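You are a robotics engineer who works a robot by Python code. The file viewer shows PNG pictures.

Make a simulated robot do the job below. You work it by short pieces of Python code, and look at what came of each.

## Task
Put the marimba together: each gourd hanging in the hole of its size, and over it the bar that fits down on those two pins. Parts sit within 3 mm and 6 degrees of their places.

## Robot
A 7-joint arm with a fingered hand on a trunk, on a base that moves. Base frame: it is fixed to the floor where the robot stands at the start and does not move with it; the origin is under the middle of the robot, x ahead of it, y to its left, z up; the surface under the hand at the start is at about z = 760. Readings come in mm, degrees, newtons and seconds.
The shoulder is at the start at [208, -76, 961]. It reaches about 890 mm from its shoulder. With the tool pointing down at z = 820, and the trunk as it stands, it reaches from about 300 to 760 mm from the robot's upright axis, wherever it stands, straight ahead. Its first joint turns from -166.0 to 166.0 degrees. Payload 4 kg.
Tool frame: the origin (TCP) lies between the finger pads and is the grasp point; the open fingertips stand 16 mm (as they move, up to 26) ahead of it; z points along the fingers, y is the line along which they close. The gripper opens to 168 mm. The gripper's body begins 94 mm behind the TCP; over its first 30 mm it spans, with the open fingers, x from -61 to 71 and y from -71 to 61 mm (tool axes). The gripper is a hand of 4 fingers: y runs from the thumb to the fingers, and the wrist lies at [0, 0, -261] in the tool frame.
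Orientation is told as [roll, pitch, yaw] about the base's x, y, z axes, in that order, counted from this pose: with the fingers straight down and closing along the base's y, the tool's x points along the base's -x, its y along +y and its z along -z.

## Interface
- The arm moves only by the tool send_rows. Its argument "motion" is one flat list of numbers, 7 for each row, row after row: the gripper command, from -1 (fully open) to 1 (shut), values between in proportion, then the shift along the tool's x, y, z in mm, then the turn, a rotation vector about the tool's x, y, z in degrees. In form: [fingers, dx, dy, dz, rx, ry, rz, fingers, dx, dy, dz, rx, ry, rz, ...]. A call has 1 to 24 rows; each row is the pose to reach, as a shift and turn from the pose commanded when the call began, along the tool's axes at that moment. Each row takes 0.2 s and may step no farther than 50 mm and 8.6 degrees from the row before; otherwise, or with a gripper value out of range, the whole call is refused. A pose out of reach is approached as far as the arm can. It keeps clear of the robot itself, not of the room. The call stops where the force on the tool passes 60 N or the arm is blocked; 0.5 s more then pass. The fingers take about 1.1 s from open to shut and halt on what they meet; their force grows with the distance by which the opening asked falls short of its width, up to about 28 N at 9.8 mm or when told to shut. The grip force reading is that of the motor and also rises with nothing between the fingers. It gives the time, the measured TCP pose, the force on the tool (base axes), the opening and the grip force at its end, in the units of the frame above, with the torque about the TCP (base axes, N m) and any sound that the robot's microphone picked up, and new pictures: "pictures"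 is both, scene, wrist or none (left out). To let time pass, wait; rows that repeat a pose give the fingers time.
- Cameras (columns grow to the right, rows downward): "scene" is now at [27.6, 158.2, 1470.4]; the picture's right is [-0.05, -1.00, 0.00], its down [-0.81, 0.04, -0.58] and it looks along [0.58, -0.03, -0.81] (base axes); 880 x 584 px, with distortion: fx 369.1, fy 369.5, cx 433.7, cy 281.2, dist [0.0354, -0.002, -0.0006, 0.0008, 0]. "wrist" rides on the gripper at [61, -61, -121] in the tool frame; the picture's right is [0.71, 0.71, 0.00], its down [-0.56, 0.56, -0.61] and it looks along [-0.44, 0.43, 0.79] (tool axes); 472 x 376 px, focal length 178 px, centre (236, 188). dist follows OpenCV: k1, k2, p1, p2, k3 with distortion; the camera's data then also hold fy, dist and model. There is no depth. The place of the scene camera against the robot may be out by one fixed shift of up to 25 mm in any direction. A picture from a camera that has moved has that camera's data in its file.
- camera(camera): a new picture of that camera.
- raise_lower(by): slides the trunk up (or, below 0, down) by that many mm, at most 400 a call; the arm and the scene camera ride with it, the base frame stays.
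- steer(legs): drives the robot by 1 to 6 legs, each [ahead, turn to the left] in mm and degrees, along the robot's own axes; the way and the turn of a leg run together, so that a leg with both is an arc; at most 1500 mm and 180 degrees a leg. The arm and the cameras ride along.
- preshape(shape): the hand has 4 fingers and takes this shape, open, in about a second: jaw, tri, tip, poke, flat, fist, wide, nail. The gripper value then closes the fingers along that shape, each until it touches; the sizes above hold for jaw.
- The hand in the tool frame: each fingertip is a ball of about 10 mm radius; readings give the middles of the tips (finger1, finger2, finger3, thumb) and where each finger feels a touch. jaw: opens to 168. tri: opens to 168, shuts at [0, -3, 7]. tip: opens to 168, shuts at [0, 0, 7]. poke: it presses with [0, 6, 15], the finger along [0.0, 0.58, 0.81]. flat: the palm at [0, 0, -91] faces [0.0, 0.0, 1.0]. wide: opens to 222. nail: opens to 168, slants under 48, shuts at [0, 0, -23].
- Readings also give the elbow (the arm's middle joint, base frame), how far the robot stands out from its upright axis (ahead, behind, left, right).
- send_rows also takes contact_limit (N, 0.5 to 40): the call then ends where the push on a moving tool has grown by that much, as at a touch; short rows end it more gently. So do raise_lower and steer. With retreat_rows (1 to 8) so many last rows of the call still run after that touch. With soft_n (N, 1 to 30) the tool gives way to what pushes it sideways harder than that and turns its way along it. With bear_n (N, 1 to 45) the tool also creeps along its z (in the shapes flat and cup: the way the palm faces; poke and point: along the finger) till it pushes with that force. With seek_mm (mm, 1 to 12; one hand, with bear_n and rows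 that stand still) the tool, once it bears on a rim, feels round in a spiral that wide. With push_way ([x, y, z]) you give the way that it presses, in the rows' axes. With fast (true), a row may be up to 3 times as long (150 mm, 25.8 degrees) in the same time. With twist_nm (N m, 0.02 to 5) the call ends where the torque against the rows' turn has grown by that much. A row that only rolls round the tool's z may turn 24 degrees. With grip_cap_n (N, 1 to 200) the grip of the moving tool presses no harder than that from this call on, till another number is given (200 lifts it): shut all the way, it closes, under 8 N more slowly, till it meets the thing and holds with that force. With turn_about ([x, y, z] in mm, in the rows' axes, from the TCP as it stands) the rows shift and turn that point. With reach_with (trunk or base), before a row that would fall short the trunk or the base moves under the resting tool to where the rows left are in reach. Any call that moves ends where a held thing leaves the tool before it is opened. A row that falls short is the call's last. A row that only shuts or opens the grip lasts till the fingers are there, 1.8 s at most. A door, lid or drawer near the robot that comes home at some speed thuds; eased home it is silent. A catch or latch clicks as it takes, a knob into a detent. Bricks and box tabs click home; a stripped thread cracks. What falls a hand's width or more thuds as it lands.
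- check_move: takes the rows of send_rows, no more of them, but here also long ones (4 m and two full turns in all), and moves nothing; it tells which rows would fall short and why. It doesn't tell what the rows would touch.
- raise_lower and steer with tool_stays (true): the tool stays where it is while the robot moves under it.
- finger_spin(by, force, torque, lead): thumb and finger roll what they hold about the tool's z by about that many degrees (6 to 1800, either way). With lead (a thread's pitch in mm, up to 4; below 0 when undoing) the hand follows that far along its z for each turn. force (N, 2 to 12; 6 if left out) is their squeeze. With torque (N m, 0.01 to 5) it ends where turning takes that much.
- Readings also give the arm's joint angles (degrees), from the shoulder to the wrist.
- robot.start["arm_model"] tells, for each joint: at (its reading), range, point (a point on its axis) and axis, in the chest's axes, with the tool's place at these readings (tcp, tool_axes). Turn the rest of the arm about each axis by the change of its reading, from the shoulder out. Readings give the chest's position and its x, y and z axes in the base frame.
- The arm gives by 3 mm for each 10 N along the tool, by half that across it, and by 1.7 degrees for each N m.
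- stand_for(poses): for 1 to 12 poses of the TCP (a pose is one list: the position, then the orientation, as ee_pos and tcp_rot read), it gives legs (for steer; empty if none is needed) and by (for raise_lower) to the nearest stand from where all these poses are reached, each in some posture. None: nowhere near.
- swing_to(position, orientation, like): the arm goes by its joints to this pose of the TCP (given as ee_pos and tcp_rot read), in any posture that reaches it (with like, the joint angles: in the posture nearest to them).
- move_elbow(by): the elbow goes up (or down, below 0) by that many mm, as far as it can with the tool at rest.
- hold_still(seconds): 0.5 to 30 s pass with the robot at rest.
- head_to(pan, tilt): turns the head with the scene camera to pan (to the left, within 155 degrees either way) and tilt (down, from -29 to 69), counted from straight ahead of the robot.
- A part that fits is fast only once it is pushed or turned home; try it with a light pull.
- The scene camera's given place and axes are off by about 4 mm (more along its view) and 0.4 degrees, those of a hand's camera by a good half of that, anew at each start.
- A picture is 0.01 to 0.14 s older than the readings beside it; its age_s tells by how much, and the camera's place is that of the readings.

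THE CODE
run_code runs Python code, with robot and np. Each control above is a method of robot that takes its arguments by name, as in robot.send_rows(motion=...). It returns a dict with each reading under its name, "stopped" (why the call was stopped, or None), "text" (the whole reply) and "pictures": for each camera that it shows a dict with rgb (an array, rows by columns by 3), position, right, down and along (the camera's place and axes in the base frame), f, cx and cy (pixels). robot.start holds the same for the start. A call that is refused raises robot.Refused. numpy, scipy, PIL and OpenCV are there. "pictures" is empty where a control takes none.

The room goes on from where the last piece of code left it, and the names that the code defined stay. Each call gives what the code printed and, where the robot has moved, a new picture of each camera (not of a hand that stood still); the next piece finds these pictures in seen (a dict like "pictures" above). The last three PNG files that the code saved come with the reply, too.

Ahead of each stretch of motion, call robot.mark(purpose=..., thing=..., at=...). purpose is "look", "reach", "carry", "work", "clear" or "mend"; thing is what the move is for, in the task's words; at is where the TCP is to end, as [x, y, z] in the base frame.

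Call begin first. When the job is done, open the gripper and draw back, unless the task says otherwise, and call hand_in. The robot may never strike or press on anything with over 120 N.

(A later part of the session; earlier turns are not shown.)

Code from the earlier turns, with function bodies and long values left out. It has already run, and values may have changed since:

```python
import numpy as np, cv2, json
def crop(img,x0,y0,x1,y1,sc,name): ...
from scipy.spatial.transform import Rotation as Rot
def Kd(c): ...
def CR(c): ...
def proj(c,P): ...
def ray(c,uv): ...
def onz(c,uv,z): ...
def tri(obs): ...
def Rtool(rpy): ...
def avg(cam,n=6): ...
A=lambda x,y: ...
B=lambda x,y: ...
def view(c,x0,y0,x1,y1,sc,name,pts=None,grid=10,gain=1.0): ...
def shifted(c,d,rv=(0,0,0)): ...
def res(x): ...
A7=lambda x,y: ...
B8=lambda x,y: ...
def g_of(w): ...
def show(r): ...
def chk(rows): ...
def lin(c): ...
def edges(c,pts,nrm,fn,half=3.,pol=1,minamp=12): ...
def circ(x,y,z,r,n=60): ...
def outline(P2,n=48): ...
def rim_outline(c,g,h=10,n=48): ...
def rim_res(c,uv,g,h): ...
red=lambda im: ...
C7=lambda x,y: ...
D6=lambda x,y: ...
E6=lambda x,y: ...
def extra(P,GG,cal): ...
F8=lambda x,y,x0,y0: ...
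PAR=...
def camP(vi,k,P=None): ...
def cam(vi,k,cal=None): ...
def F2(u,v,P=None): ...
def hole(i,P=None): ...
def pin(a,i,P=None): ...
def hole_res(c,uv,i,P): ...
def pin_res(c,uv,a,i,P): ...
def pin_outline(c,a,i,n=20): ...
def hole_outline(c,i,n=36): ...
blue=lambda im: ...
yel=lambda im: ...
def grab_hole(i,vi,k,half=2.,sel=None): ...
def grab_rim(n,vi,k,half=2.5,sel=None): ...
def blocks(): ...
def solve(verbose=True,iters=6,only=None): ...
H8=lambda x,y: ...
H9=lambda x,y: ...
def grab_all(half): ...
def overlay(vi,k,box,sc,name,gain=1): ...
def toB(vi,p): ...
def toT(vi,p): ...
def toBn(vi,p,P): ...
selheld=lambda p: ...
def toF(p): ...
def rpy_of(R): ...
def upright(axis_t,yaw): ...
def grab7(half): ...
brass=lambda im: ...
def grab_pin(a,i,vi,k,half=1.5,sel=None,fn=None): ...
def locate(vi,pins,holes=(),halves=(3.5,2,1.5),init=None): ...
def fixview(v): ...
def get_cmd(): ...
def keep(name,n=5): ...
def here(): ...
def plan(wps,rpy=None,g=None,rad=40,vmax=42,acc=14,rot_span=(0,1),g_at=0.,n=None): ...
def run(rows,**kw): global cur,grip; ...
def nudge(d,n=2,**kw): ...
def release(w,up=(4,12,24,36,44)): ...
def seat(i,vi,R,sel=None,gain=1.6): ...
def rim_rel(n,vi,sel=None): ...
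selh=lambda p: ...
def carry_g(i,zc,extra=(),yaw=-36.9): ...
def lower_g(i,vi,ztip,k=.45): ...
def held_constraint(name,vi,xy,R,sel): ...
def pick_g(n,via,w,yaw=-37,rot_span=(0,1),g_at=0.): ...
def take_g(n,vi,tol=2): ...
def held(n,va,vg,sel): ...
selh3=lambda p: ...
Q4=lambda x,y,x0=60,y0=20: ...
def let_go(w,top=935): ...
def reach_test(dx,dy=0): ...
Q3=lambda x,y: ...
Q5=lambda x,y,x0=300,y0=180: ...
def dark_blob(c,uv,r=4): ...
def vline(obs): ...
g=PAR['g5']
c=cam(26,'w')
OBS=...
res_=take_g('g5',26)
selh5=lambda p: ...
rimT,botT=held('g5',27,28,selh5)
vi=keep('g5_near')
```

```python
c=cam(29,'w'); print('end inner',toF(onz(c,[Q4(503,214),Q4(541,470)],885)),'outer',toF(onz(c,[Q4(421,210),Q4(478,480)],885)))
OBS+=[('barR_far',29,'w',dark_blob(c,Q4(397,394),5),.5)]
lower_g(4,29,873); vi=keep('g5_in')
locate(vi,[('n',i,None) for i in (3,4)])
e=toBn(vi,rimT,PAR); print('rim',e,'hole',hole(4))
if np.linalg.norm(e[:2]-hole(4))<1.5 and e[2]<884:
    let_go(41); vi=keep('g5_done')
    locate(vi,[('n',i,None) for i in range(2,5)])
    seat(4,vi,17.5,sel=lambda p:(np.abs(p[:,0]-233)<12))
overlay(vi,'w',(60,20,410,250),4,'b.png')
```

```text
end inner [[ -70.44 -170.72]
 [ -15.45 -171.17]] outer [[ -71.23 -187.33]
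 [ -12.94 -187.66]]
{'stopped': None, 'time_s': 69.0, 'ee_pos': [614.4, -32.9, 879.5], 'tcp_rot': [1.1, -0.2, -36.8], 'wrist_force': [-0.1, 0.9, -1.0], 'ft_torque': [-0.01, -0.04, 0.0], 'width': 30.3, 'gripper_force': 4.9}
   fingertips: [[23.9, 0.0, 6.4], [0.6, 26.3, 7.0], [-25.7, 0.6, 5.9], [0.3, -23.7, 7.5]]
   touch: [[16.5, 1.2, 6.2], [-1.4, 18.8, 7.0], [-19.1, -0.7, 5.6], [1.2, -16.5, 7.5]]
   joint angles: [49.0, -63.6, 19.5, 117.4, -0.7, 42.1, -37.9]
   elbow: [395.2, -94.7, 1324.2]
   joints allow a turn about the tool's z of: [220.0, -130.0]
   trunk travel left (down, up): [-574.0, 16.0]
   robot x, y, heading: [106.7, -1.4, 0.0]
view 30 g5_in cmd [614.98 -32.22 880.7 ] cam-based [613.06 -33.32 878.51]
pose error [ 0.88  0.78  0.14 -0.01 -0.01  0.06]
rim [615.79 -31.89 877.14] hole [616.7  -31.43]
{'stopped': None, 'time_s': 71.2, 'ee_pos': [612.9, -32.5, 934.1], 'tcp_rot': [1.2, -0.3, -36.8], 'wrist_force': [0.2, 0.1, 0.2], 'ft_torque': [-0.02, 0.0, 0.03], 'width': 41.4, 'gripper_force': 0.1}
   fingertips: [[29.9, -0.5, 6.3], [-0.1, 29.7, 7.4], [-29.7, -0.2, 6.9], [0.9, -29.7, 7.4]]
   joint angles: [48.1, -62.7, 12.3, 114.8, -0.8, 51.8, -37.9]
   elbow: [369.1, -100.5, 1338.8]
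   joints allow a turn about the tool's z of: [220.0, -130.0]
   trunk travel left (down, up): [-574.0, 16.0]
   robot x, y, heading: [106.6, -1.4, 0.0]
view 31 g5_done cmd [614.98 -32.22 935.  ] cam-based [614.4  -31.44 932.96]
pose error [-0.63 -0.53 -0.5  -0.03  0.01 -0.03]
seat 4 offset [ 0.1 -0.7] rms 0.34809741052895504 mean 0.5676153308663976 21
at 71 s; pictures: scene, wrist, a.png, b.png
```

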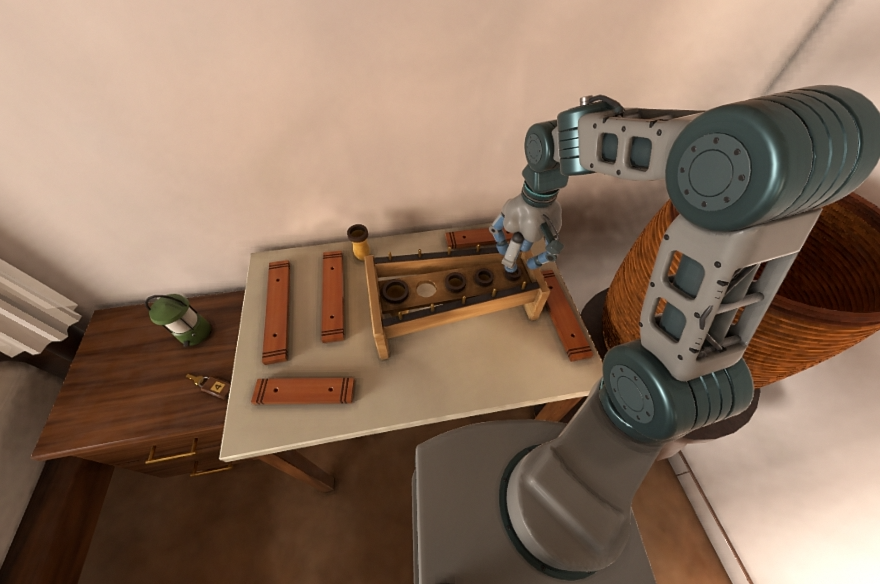

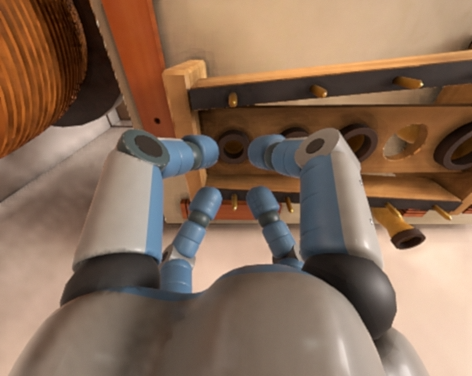

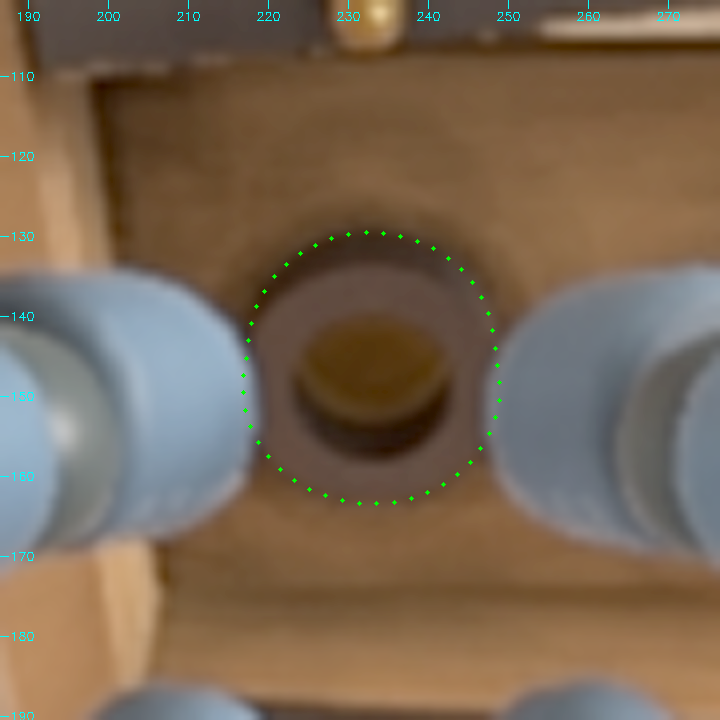

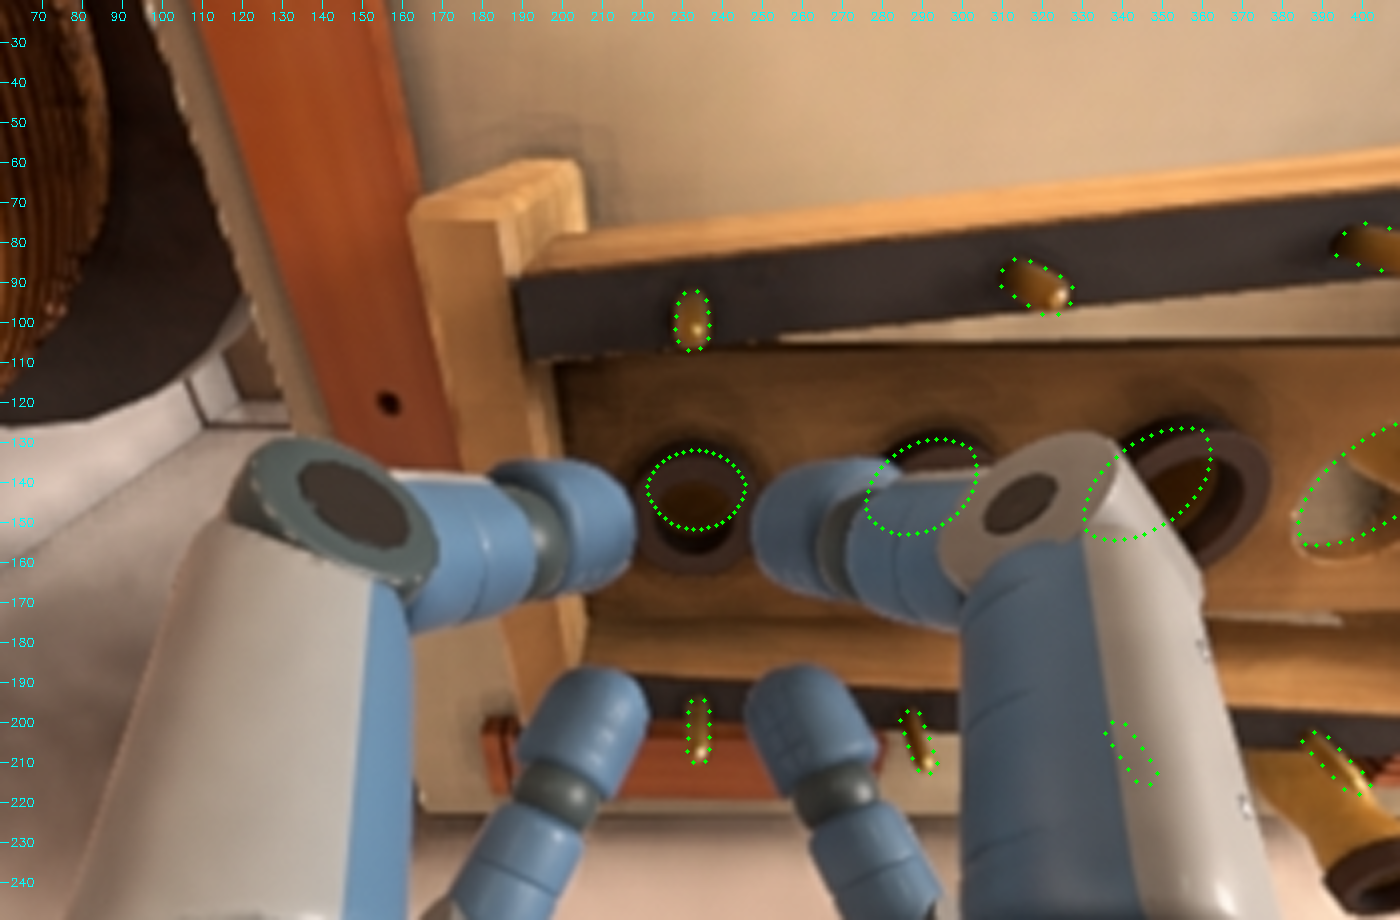

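```python
Pc,e=tri([(cam(25,'w'),(97.7,105.8)),(cam(31,'w'),Q4(206,428)),(cam(29,'w'),Q4(208,426)),(cam(27,'w'),(83,17.5))]); print(Pc,e)
q=onz(cam(27,'w'),[(83,17.5),(203,97.5)],Pc[2]); print(q,np.degrees(np.arctan2(*(q[1]-q[0])[[1,0]]))-90)
q=onz(cam(25,'s'),[(680,451),(750,583)],Pc[2]); print(q,np.degrees(np.arctan2(*(Pc-q[1])[[1,0]])))
q=onz(cam(25,'s'),[(251,252.5),(533,217.5)],760); print(q,np.degrees(np.arctan2(*(q[0]-q[1])[[1,0]]))-90)
a=np.radians(7.0); n=np.array([np.cos(a),np.sin(a)])
print('wall to table edge',(Pc[:2]-q[:,:2])@n,'to g4',(Pc[:2]-PAR['g4'][:2])@n,'to back bar',(Pc[:2]-(PAR['p_barB_l']+PAR['p_barB_r'])[:2]/2)@n)
view(cam(27,'w'),60,0,220,120,7,'a.png',gain=1.5)
```

```text
[ 963.39 -648.54   93.36] [array([-0.1, -0.1]), array([-0.2, -0.2]), array([0.1, 0.1]), array([0.2, 0.5])]
[[ 962.41 -649.44   93.36]
 [ 907.89 -186.37   93.36]] 6.7153977068758905
[[ 370.09 -722.3    93.36]
 [  14.8  -760.59   93.36]] 6.7367144386052
[[ 796.22  625.28  760.  ]
 [ 891.26 -160.5   760.  ]] 6.896401880562252
wall to table edge [10.68 12.12] to g4 72.79594865290856 to back bar 67.13765854596356
at 71 s; pictures: a.png
```

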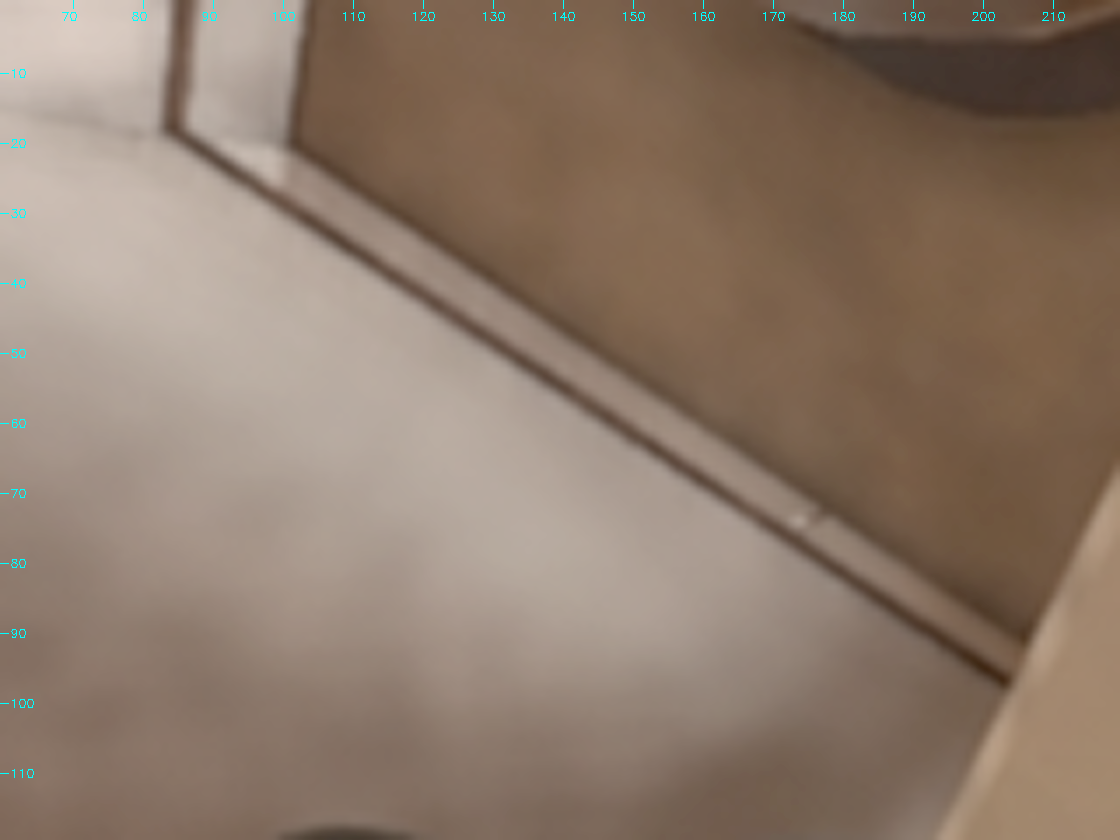

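```python
NAME='second biggest gourd'
def leaned(yaw,deg,az=6.8):
    a=np.radians(az); return Rot.from_rotvec(-deg*np.array([-np.sin(a),np.cos(a),0]),degrees=True).as_matrix()@Rtool([0,0,yaw])
for vv in (29,31):
    grab_rim('g4',vv,'w',2.5)
solve(False); g=PAR['g4']; print(g)
robot.mark(purpose='reach',thing=NAME,at=[float(g[0]),float(g[1]),float(g[2]+1)])
Rg=leaned(-38,3); print(Rg[:,2])
rows=plan([[620,-20,962],[g[0]-14,g[1]-8,955],[g[0]-3,g[1],g[2]+38]],rpy=rpy_of(Rg),g=g_of(74),rad=50,acc=11,vmax=40,g_at=.04); print(len(rows)); chk(rows)
run(rows); vi=keep('g4_hi')
view(cam(vi,'w'),100,40,380,280,4,'c.png',pts=rim_outline(cam(vi,'w'),PAR['g4'],PAR['rh'][0])[0])
```

```text
[770.87 327.03 854.94  24.67]
[ 0.05  0.01 -1.  ]
14
every row is in reach
fingertips at the last pose, as now bent (base frame): [[744.0, 346.0, 886.0], [787.0, 351.0, 887.0], [792.0, 309.0, 887.0], [750.0, 303.0, 885.0]]
{'stopped': None, 'time_s': 74.5, 'ee_pos': [767.0, 327.8, 892.6], 'tcp_rot': [2.0, -2.0, -38.2], 'wrist_force': [-0.1, 0.3, 1.1], 'ft_torque': [-0.02, -0.03, -0.02], 'width': 73.5, 'gripper_force': 0.0}
   fingertips: [[45.6, -0.4, 6.9], [-0.5, 46.4, 7.0], [-45.7, 0.2, 7.5], [-0.1, -46.1, 6.7]]
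   joint angles: [-3.2, -34.3, 57.9, 48.4, 4.4, 71.2, -18.5]
   elbow: [525.3, 154.6, 1198.4]
   joints allow a turn about the tool's z of: [190.0, -150.0]
   trunk travel left (down, up): [-574.0, 16.0]
   robot x, y, heading: [106.6, -1.4, 0.0]
view 32 g4_hi cmd [767.87 327.03 892.94] cam-based [766.86 328.65 891.11]
at 74 s; pictures: scene, wrist, c.png
```

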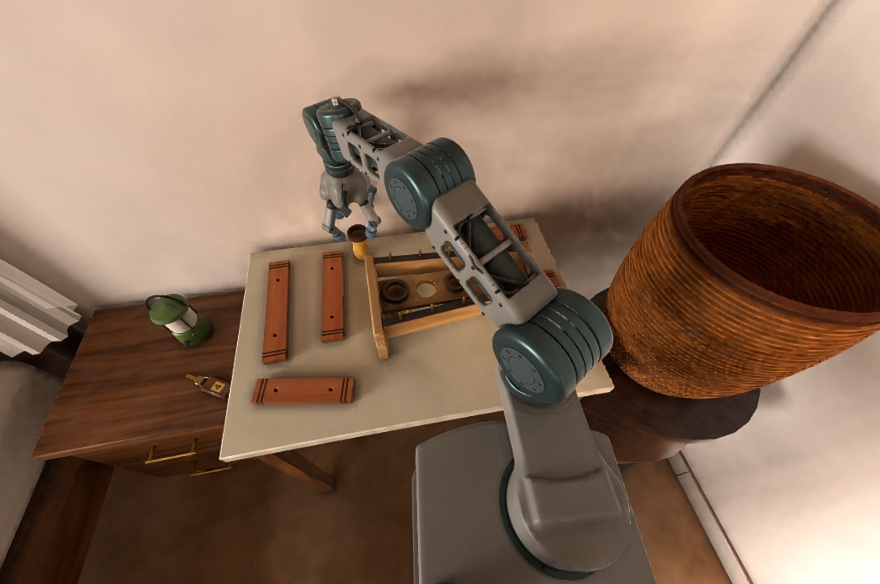

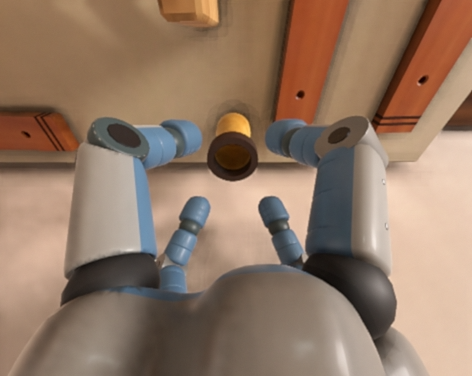

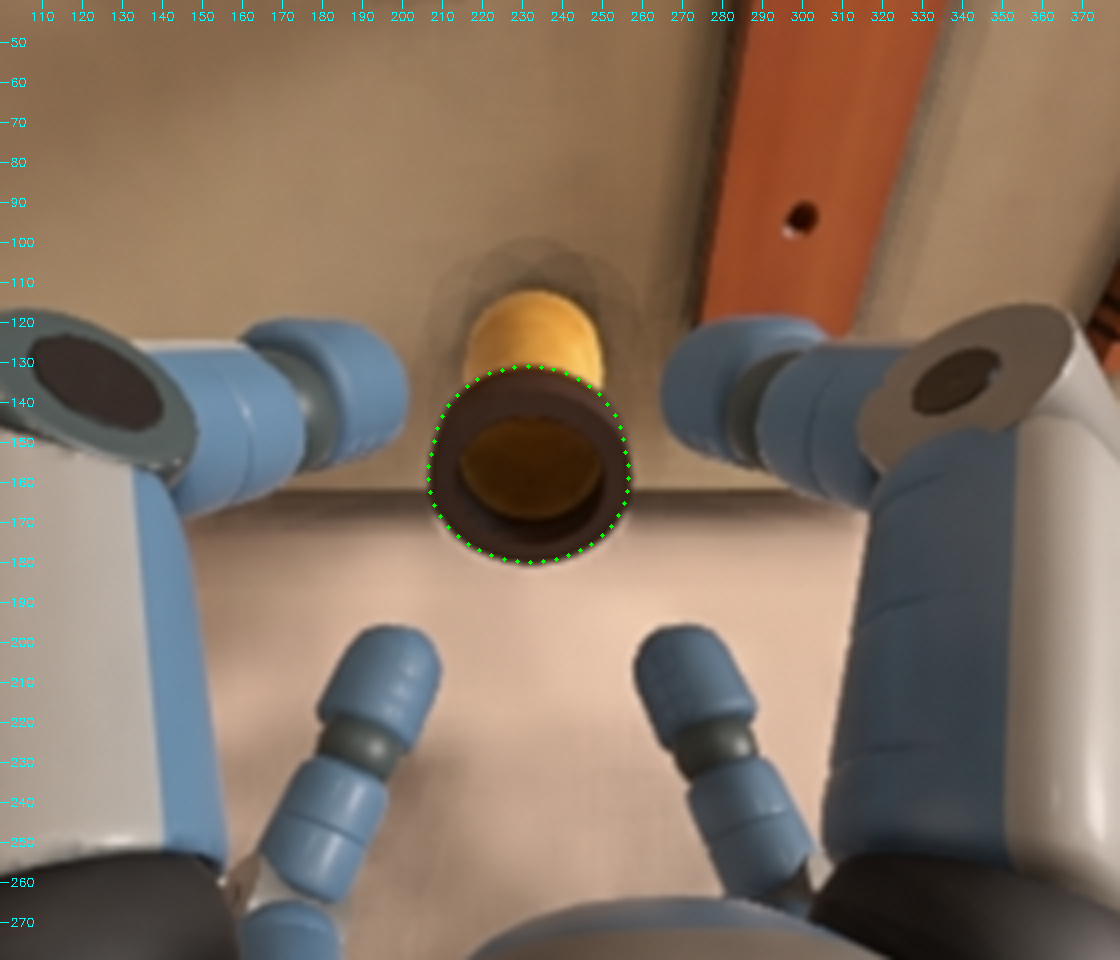

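```python
c=cam(32,'w')
OBS+=[('barL2_far',32,'w',Q4(801,219,100,40),.6),('barB_l',32,'w',dark_blob(c,(27,133.5),5),.8),('barL_far',32,'w',(423.5,80),1.2)]
rim_rel('g4',32); solve(False); print(PAR['g4'],PAR['v32w'])
res_=take_g('g4',32); print(res_)
```

```text
g4 fit [771.2  327.37 854.94  25.11] rms 0.17378661338021037 46 model [770.87 327.03 854.94  24.67]
[770.84 327.04 855.17  24.87] [ 0.02 -0.2  -0.45 -0.02  0.    0.03]
g4 fit [770.85 327.07 855.17  25.  ] rms 0.17399130392675005 46 model [770.84 327.04 855.17  24.87]
[  3.98  -1.29 -35.49]
{'stopped': None, 'time_s': 76.3, 'ee_pos': [771.3, 325.9, 858.4], 'tcp_rot': [2.0, -2.0, -38.2], 'wrist_force': [0.3, 0.3, 0.0], 'ft_torque': [0.0, 0.01, -0.03], 'width': 73.5, 'gripper_force': 0.1}
   fingertips: [[45.6, -0.4, 6.9], [-0.5, 46.4, 7.0], [-45.7, 0.2, 7.5], [-0.1, -46.1, 6.7]]
   joint angles: [-3.0, -34.0, 61.2, 49.2, 3.6, 67.1, -18.1]
   elbow: [530.3, 157.2, 1181.7]
   joints allow a turn about the tool's z of: [190.0, -150.0]
   trunk travel left (down, up): [-574.0, 16.0]
   robot x, y, heading: [106.6, -1.4, 0.0]
view 33 g4_at cmd [771.85 325.73 858.45] cam-based [770.26 327.5  858.13]
g4 fit [772.17 328.14 855.17  25.44] rms 0.121722526776491 48 model [770.84 327.04 855.17  24.87]
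[ 1.91  0.65 -2.96]
None
at 76 s; pictures: scene, wrist, a.png
```

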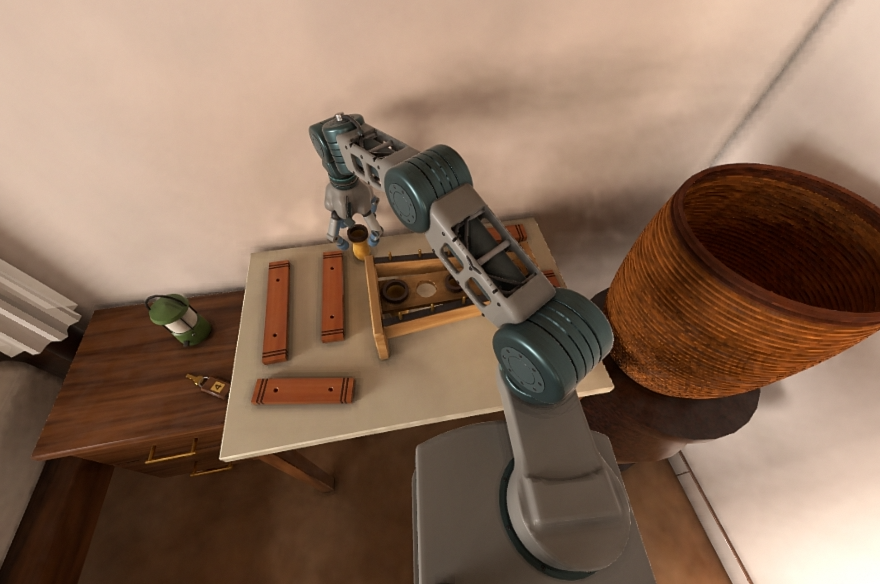

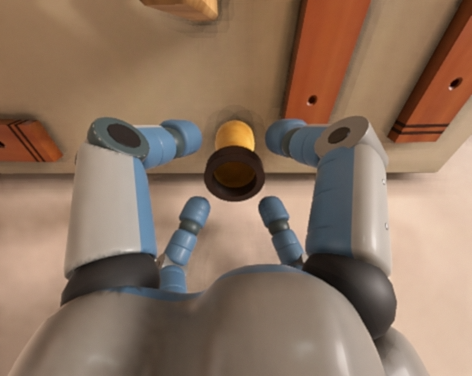

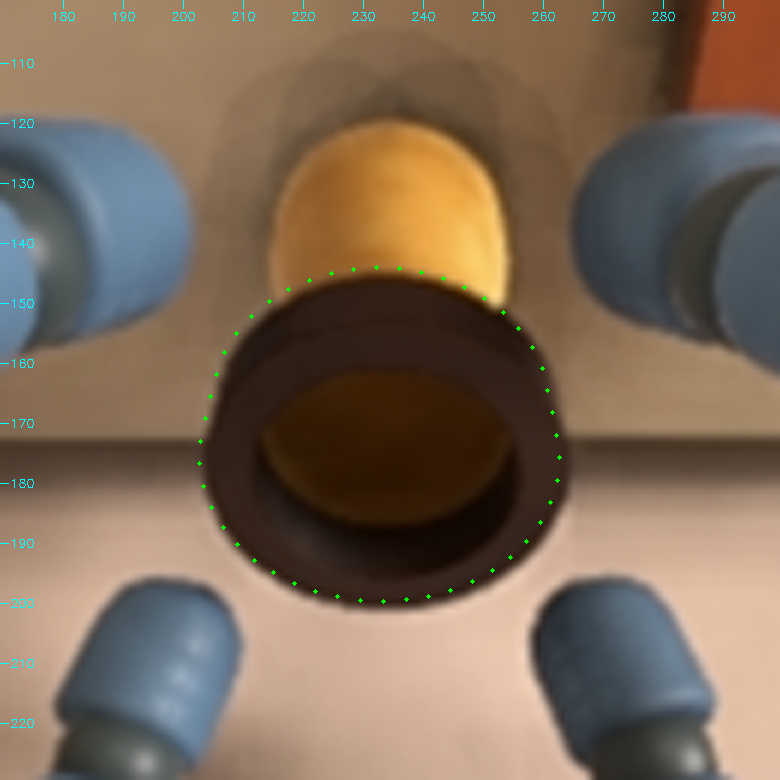

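```python
solve(False); print(PAR['g4'],PAR['v33w'],rim_rel('g4',33))
run([[1,0,0,0,0,0,0]],grip_cap_n=7); vg=keep('g4_grip'); PAR[f'v{vg}w']=PAR['v33w'].copy()
selh4=lambda p:((p[:,1]<153)&(np.abs(p[:,0]-233.5)<12))|((p[:,1]>169)&(p[:,1]<184))|((p[:,1]>195)&(np.abs(p[:,0]-233.5)<11))
rimT,botT=held('g4',33,vg,selh4)
view(cam(vg,'w'),170,100,300,230,6,'b.png',pts=rim_outline(cam(vg,'w'),PAR['g4'],PAR['rh'][0])[0])
p=here(); Rg=upright(botT-rimT,-36.8); tgt=np.r_[hole(1),0]-Rg@rimT
rows=plan([[p[0]-22,p[1]-8,1022],[tgt[0],tgt[1],1026],[tgt[0],tgt[1],PAR['fz'][0]+botT[2]+9]],rpy=rpy_of(Rg),rad=45,rot_span=(.15,.8),acc=9,vmax=36); print(len(rows)); chk(rows)
```

```text
g4 fit [770.94 327.22 855.45  25.14] rms 0.12757223192021785 48 model [770.91 327.19 855.45  25.  ]
[770.91 327.19 855.45  25.  ] [-0.19 -0.74 -1.08 -0.03  0.02 -0.  ] [ 0.92  0.55 -1.59]
{'stopped': None, 'time_s': 77.8, 'ee_pos': [771.4, 325.9, 858.5], 'tcp_rot': [2.0, -2.0, -38.2], 'wrist_force': [-0.3, -0.1, 0.0], 'ft_torque': [0.02, 0.02, 0.03], 'width': 45.9, 'gripper_force': 6.8}
   mean force: [0.12, -0.11, 0.02]
   fingertips: [[33.3, 0.3, 5.2], [0.0, 33.1, 7.2], [-32.6, -0.2, 5.5], [0.8, -32.2, 7.1]]
   touch: [[25.0, -1.4, 6.8], [1.5, 26.1, 7.8], [-25.3, 1.3, 5.6], [-1.7, -24.3, 7.4]]
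   joint angles: [-3.0, -34.1, 61.1, 49.2, 3.5, 67.1, -18.1]
   elbow: [533.2, 157.0, 1184.4]
   joints allow a turn about the tool's z of: [190.0, -150.0]
   trunk travel left (down, up): [-574.0, 16.0]
   robot x, y, heading: [106.6, -1.4, 0.0]
view 34 g4_grip cmd [771.85 325.73 858.45] cam-based [770.38 327.43 858.25]
g4 fit [770.94 327.22 855.45  25.14] rms 0.12757223192021785 48 model [770.91 327.19 855.45  25.  ]
tmp fit [771.23 327.34 855.45  25.11] rms 0.1588804828186311 21 model [770.91 327.19 855.45  25.  ]
rimT [-0.34  1.19  1.77] botT [ 2.95 -2.32 96.48]
15
every row is in reach
fingertips at the last pose, as now bent (base frame): [[561.0, 184.0, 959.0], [607.0, 190.0, 960.0], [613.0, 145.0, 961.0], [568.0, 138.0, 958.0]]
at 78 s; pictures: scene, wrist, b.png
```

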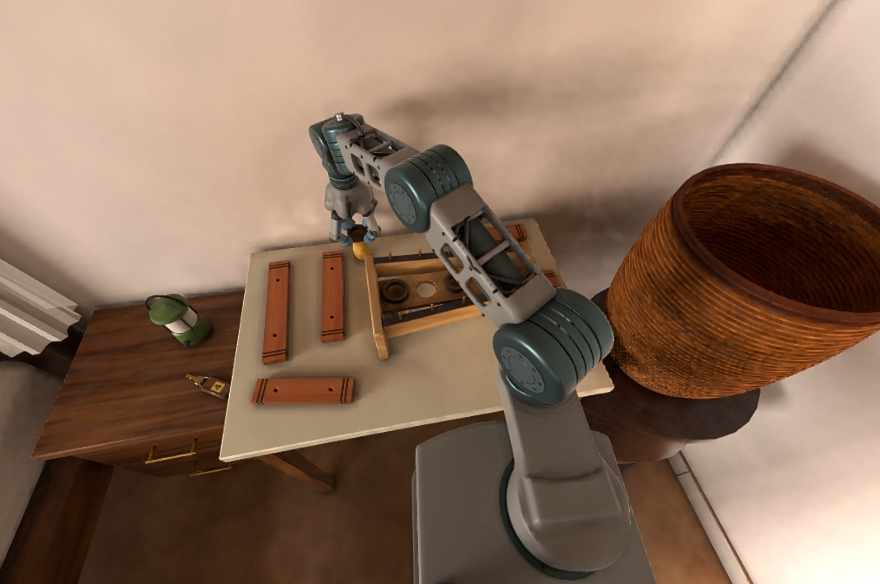

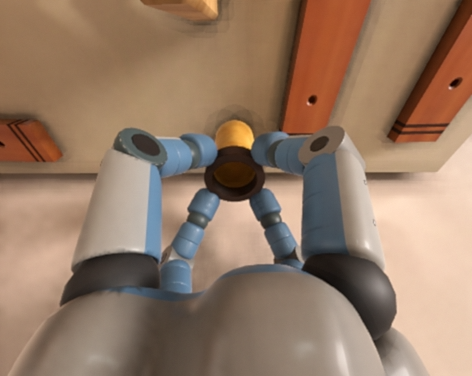

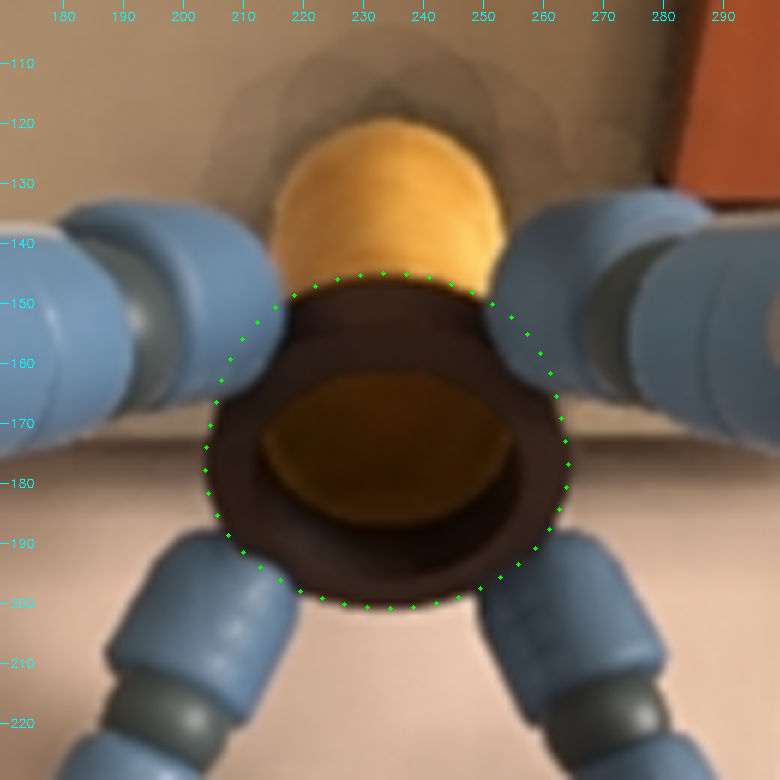

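```python
robot.mark(purpose='carry',thing=NAME,at=[float(tgt[0]),float(tgt[1]),880.])
run(rows); vi=keep('g4_near')
locate(vi,[('n',i,None) for i in range(0,4)],[(1,lambda p:p[:,1]<123)])
print('rim',toBn(vi,rimT,PAR),'bot',toBn(vi,botT,PAR),'hole',hole(1))
overlay(vi,'w',(60,20,410,230),4,'a.png')
```

```text
{'stopped': None, 'time_s': 81.3, 'ee_pos': [586.2, 163.9, 964.9], 'tcp_rot': [1.9, -2.0, -36.9], 'wrist_force': [-0.3, -0.2, -0.6], 'ft_torque': [-0.01, 0.0, 0.01], 'width': 46.2, 'gripper_force': 6.7}
   fingertips: [[33.3, 0.3, 5.2], [-0.8, 32.9, 6.3], [-32.6, -0.2, 5.5], [-0.1, -31.1, 5.1]]
   touch: [[24.7, -0.7, 7.5], [1.1, 25.8, 6.4], [-25.0, 1.3, 5.8], [-1.0, -23.9, 7.0]]
   joint angles: [27.6, -70.9, 10.9, 109.3, 3.1, 57.5, -12.3]
   elbow: [378.1, -17.1, 1339.2]
   joints allow a turn about the tool's z of: [180.0, -160.0]
   trunk travel left (down, up): [-574.0, 16.0]
   robot x, y, heading: [106.6, -1.4, 0.0]
view 35 g4_near cmd [587.   163.91 965.68] cam-based [585.45 163.25 965.32]
pose error [ 0.01  0.8  -0.74  0.04 -0.03 -0.  ]
rim [586.65 164.95 962.86] bot [586.62 164.76 868.03] hole [588.08 164.67]
at 81 s; pictures: scene, wrist, a.png
```

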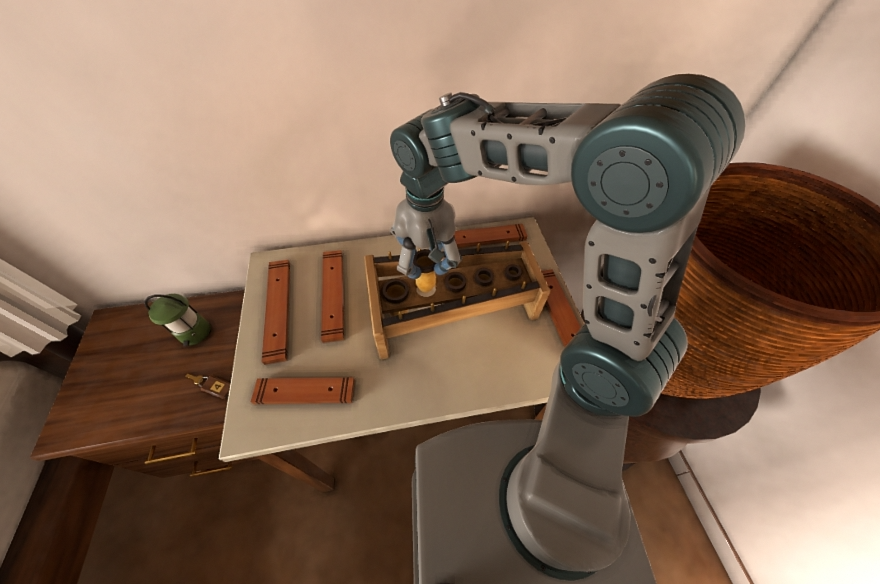

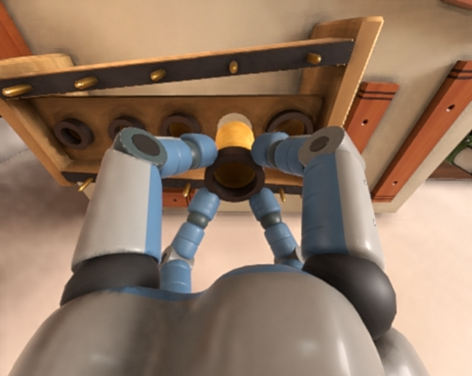

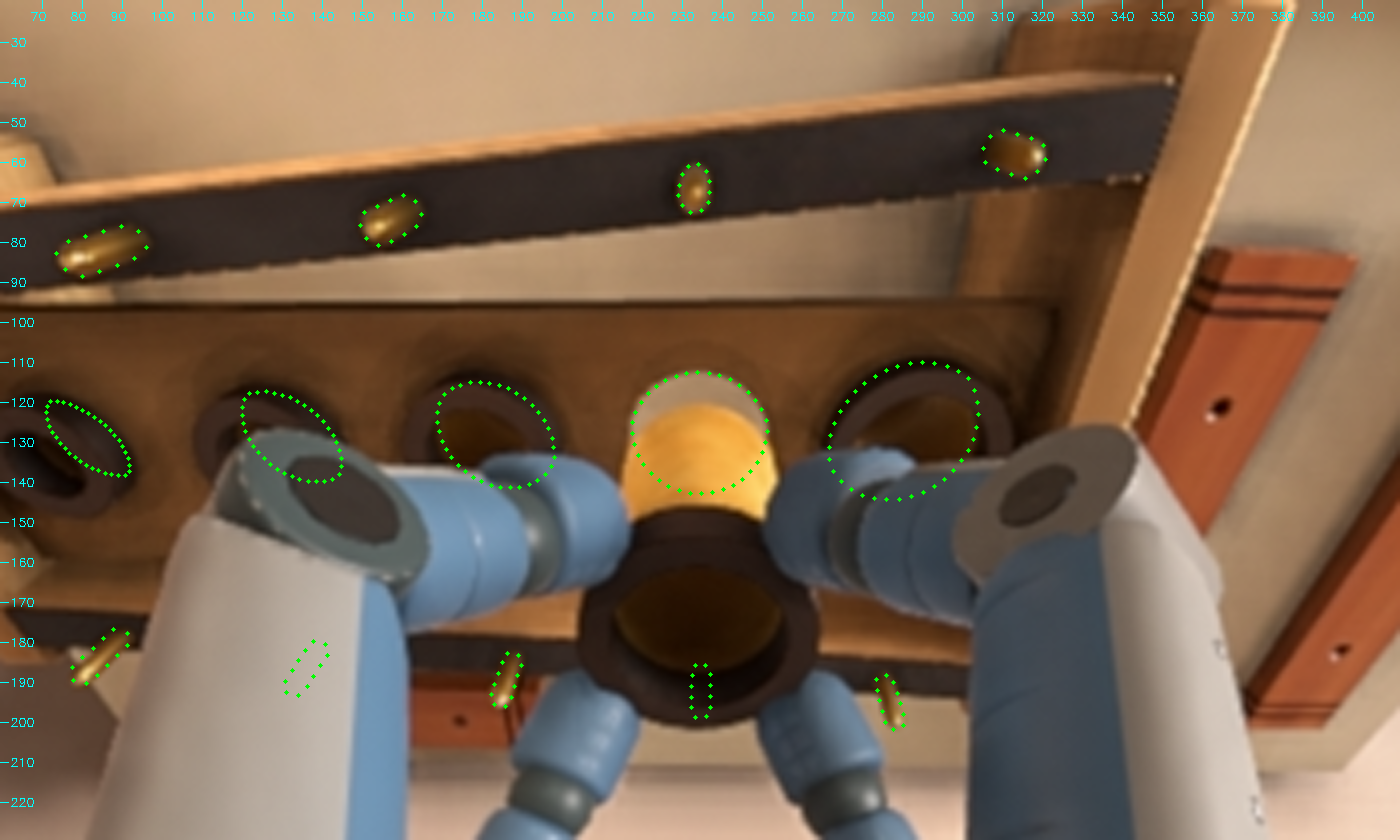

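```python
lower_g(1,35,872); vi=keep('g4_in')
locate(vi,[('n',i,None) for i in (0,1,2)])
e=toBn(vi,rimT,PAR); print('rim',e,'hole',hole(1))
if np.linalg.norm(e[:2]-hole(1))<1.5 and e[2]<884:
    let_go(57,top=950); vi=keep('g4_done')
    locate(vi,[('n',i,None) for i in range(0,4)])
    seat(1,vi,24.9,sel=lambda p:(np.abs(p[:,0]-233)<18))
overlay(vi,'w',(0,20,472,250),3,'b.png')
```

```text
{'stopped': None, 'time_s': 85.1, 'ee_pos': [587.3, 164.7, 878.6], 'tcp_rot': [2.0, -1.9, -36.9], 'wrist_force': [-0.2, -0.2, -0.4], 'ft_torque': [0.02, 0.0, -0.01], 'width': 46.2, 'gripper_force': 7.1}
   fingertips: [[33.3, 0.3, 5.2], [-0.8, 32.9, 6.3], [-32.6, -0.2, 5.5], [-0.1, -31.1, 5.1]]
   touch: [[25.0, -0.9, 6.8], [1.3, 25.5, 6.7], [-24.7, 1.0, 6.0], [-0.9, -23.7, 6.8]]
   joint angles: [31.6, -75.2, 23.0, 112.1, 2.3, 42.6, -10.9]
   elbow: [408.1, 4.9, 1320.8]
   joints allow a turn about the tool's z of: [180.0, -160.0]
   trunk travel left (down, up): [-574.0, 16.0]
   robot x, y, heading: [106.6, -1.4, 0.0]
view 36 g4_in cmd [587.64 163.78 879.7 ] cam-based [586.22 165.03 879.68]
pose error [ 0.87 -0.59 -0.48 -0.03 -0.02  0.02]
rim [588.24 165.1  877.49] hole [588.08 164.67]
{'stopped': None, 'time_s': 87.3, 'ee_pos': [586.4, 164.6, 950.0], 'tcp_rot': [2.0, -2.1, -36.9], 'wrist_force': [-0.4, -0.4, -0.1], 'ft_torque': [0.0, 0.01, 0.0], 'width': 56.0, 'gripper_force': 0.1}
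   fingertips: [[37.8, -0.7, 6.4], [0.8, 38.2, 7.1], [-37.1, 0.3, 6.8], [0.0, -37.9, 7.1]]
   joint angles: [30.2, -73.6, 14.0, 108.7, 2.9, 54.9, -11.9]
   elbow: [381.3, -14.0, 1335.1]
   joints allow a turn about the tool's z of: [180.0, -160.0]
   trunk travel left (down, up): [-574.0, 16.0]
   robot x, y, heading: [106.6, -1.4, 0.0]
view 37 g4_done cmd [587.64 163.78 950.  ] cam-based [587.61 163.31 949.54]
pose error [-0.09  1.11  0.27  0.03  0.01  0.02]
seat 1 offset [ 1.38 -0.43] rms 0.44217171411420203 mean 0.5577445622447557 26
at 87 s; pictures: scene, wrist, a.png, b.png
```

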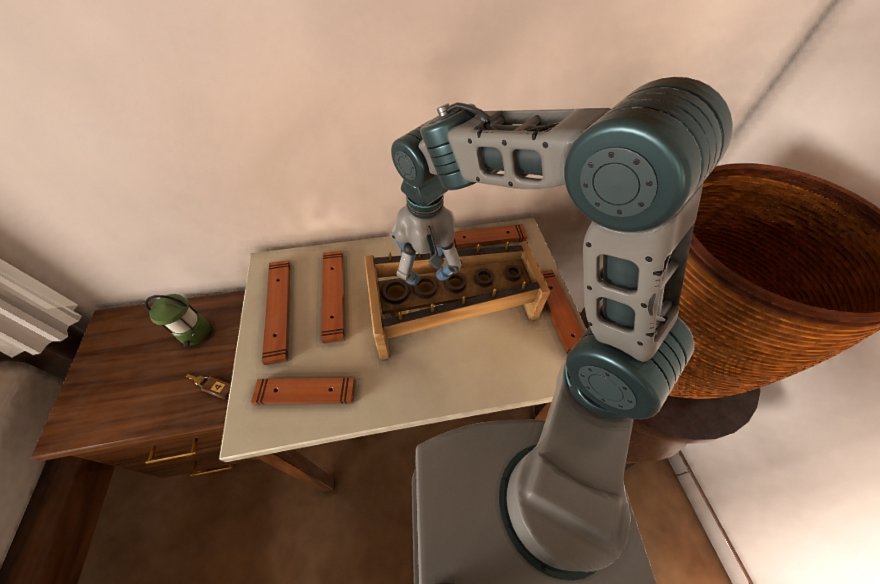

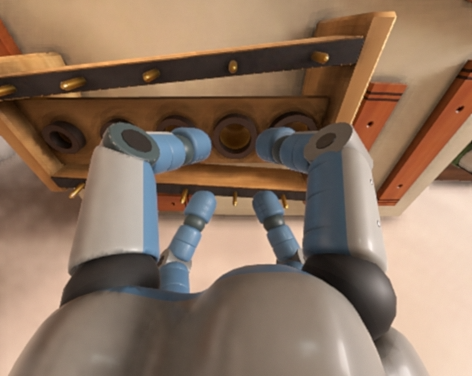

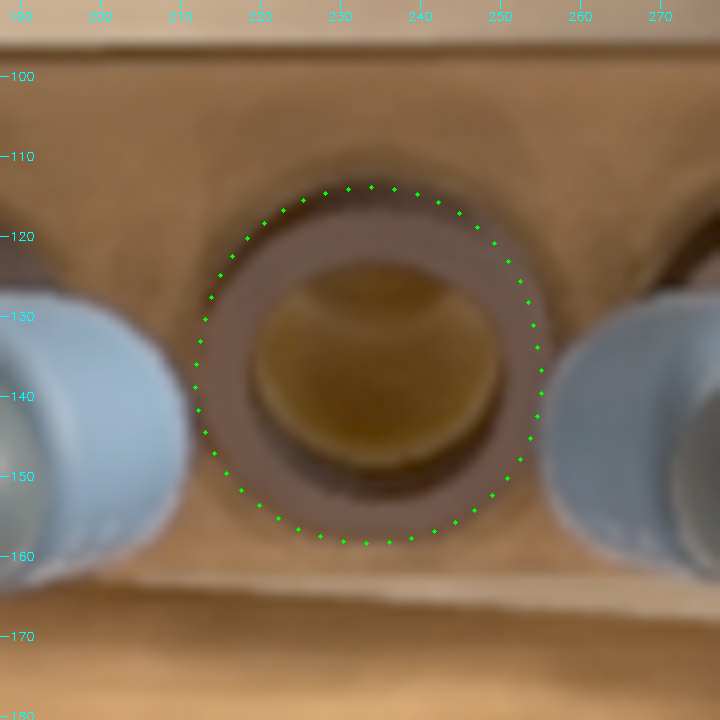

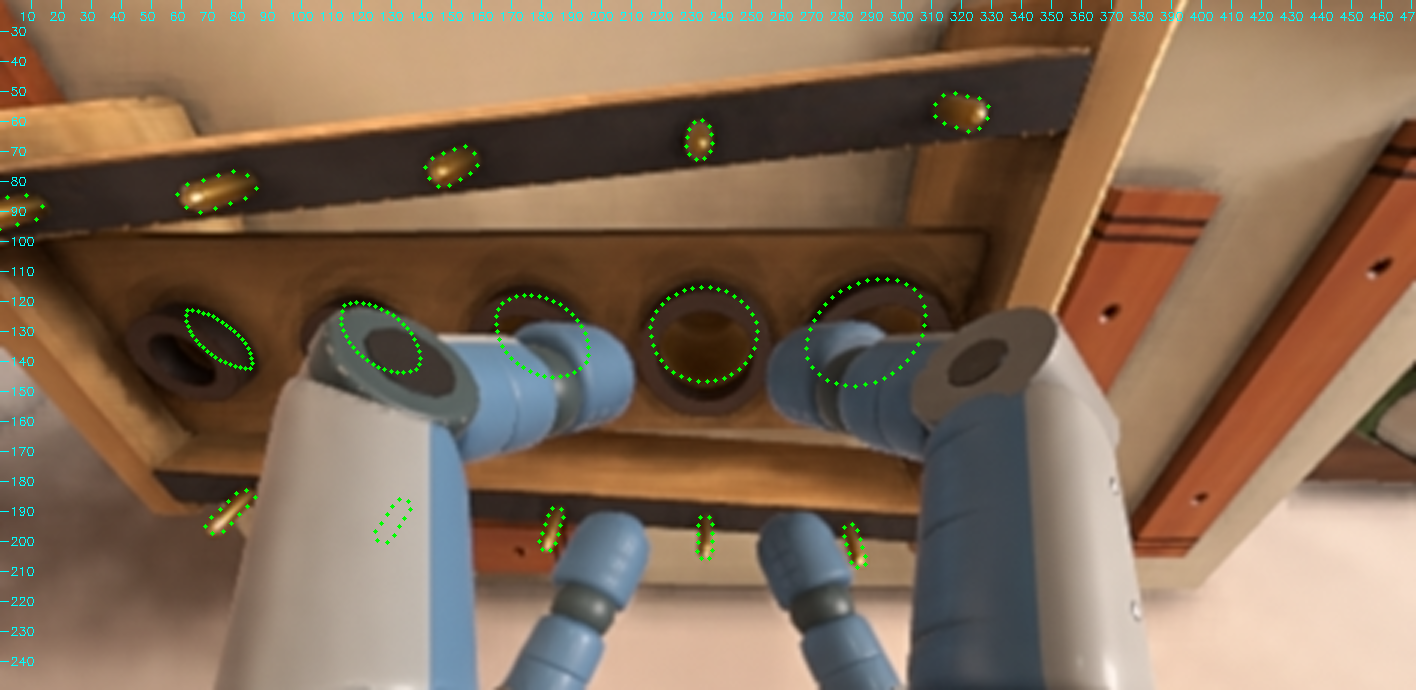

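```python
BAR={0:('barL_near','barL_far'),1:('barL2_near','barL2_far'),2:('barR_near','barR_far'),3:('barB_r','barB_l'),4:('barFront_r','barFront_l')}
ZB=776.3
for i,(a,b) in BAR.items():
    A_,B_=PAR['p_'+a],PAR['p_'+b]; d=B_-A_; print(i,'mid',(A_+B_)/2,'spacing',np.linalg.norm(d),'dir',np.degrees(np.arctan2(d[1],d[0])),'frame',toF((A_+B_)/2))
def barxy(i,P):
    a,b=BAR[i]; A_,B_=PAR['p_'+a][:2],PAR['p_'+b][:2]; e=(B_-A_)/np.linalg.norm(B_-A_); d=np.atleast_2d(P)[:,:2]-(A_+B_)/2
    return np.c_[d@e,d@[-e[1],e[0]]]
c=cam(32,'w'); print('L2 edges',barxy(1,onz(c,[Q4(746,5,100,40),Q4(702,310,100,40),Q4(937,5,100,40),Q4(853,325,100,40)],ZB)))
def box_pts(i,L,W,z0=760.3,z1=ZB,n=14):
    a,b=BAR[i]; A_,B_=PAR['p_'+a][:2],PAR['p_'+b][:2]; e=(B_-A_)/np.linalg.norm(B_-A_); f_=np.array([-e[1],e[0]]); m=(A_+B_)/2; out=[]
    t=np.linspace(-1,1,n)
    for z in (z1,):
        for s_ in (-1,1):
            out+=[np.r_[m+e*L/2*x+f_*W/2*s_,z] for x in t]+[np.r_[m+e*L/2*s_+f_*W/2*x,z] for x in t[::3]]
    for s1 in (-1,1):
        for s2 in (-1,1): out.append(np.r_[m+e*L/2*s1+f_*W/2*s2,z0])
    return np.array(out)
LEN={i:(155.3-11*i)/.552 for i in range(5)}; LEN={0:260,1:244,2:228,3:212,4:196}
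c=cam(25,'s'); view(c,240,210,610,420,4,'a.png',pts=proj(c,np.concatenate([box_pts(i,LEN[i],50) for i in range(5)])),grid=20)
c=cam(33,'w'); view(c,260,0,472,160,7,'b.png',pts=proj(c,np.concatenate([box_pts(i,LEN[i],50,n=40) for i in range(2)])))
c=cam(27,'w'); view(c,220,0,400,130,8,'c.png',pts=proj(c,box_pts(2,LEN[2],50,n=40)),gain=1.4)
```

```text
0 mid [612.61 519.69 776.76] spacing 155.4616690136564 dir 8.337988415478849 frame [[ 75.71 413.78]]
1 mid [648.68 392.9  776.71] spacing 144.78701226190188 dir 5.888104871751629 frame [[ 93.02 283.1 ]]
2 mid [ 566.68 -154.58  776.81] spacing 134.06164667279828 dir 7.981710403495868 frame [[ -67.42 -246.73]]
3 mid [817.48  -9.94 776.82] spacing 123.39696232396459 dir 95.2966422681116 frame [[ 201.68 -139.94]]
4 mid [406.43 425.54 776.77] spacing 111.73130280921178 dir 87.35648506264802 frame [[-141.94  350.49]]
L2 edges [[ 24.55 -25.78]
 [ 99.04 -24.71]
 [ 23.71  21.64]
 [102.91  24.5 ]]
at 87 s; pictures: a.png, b.png, c.png
```

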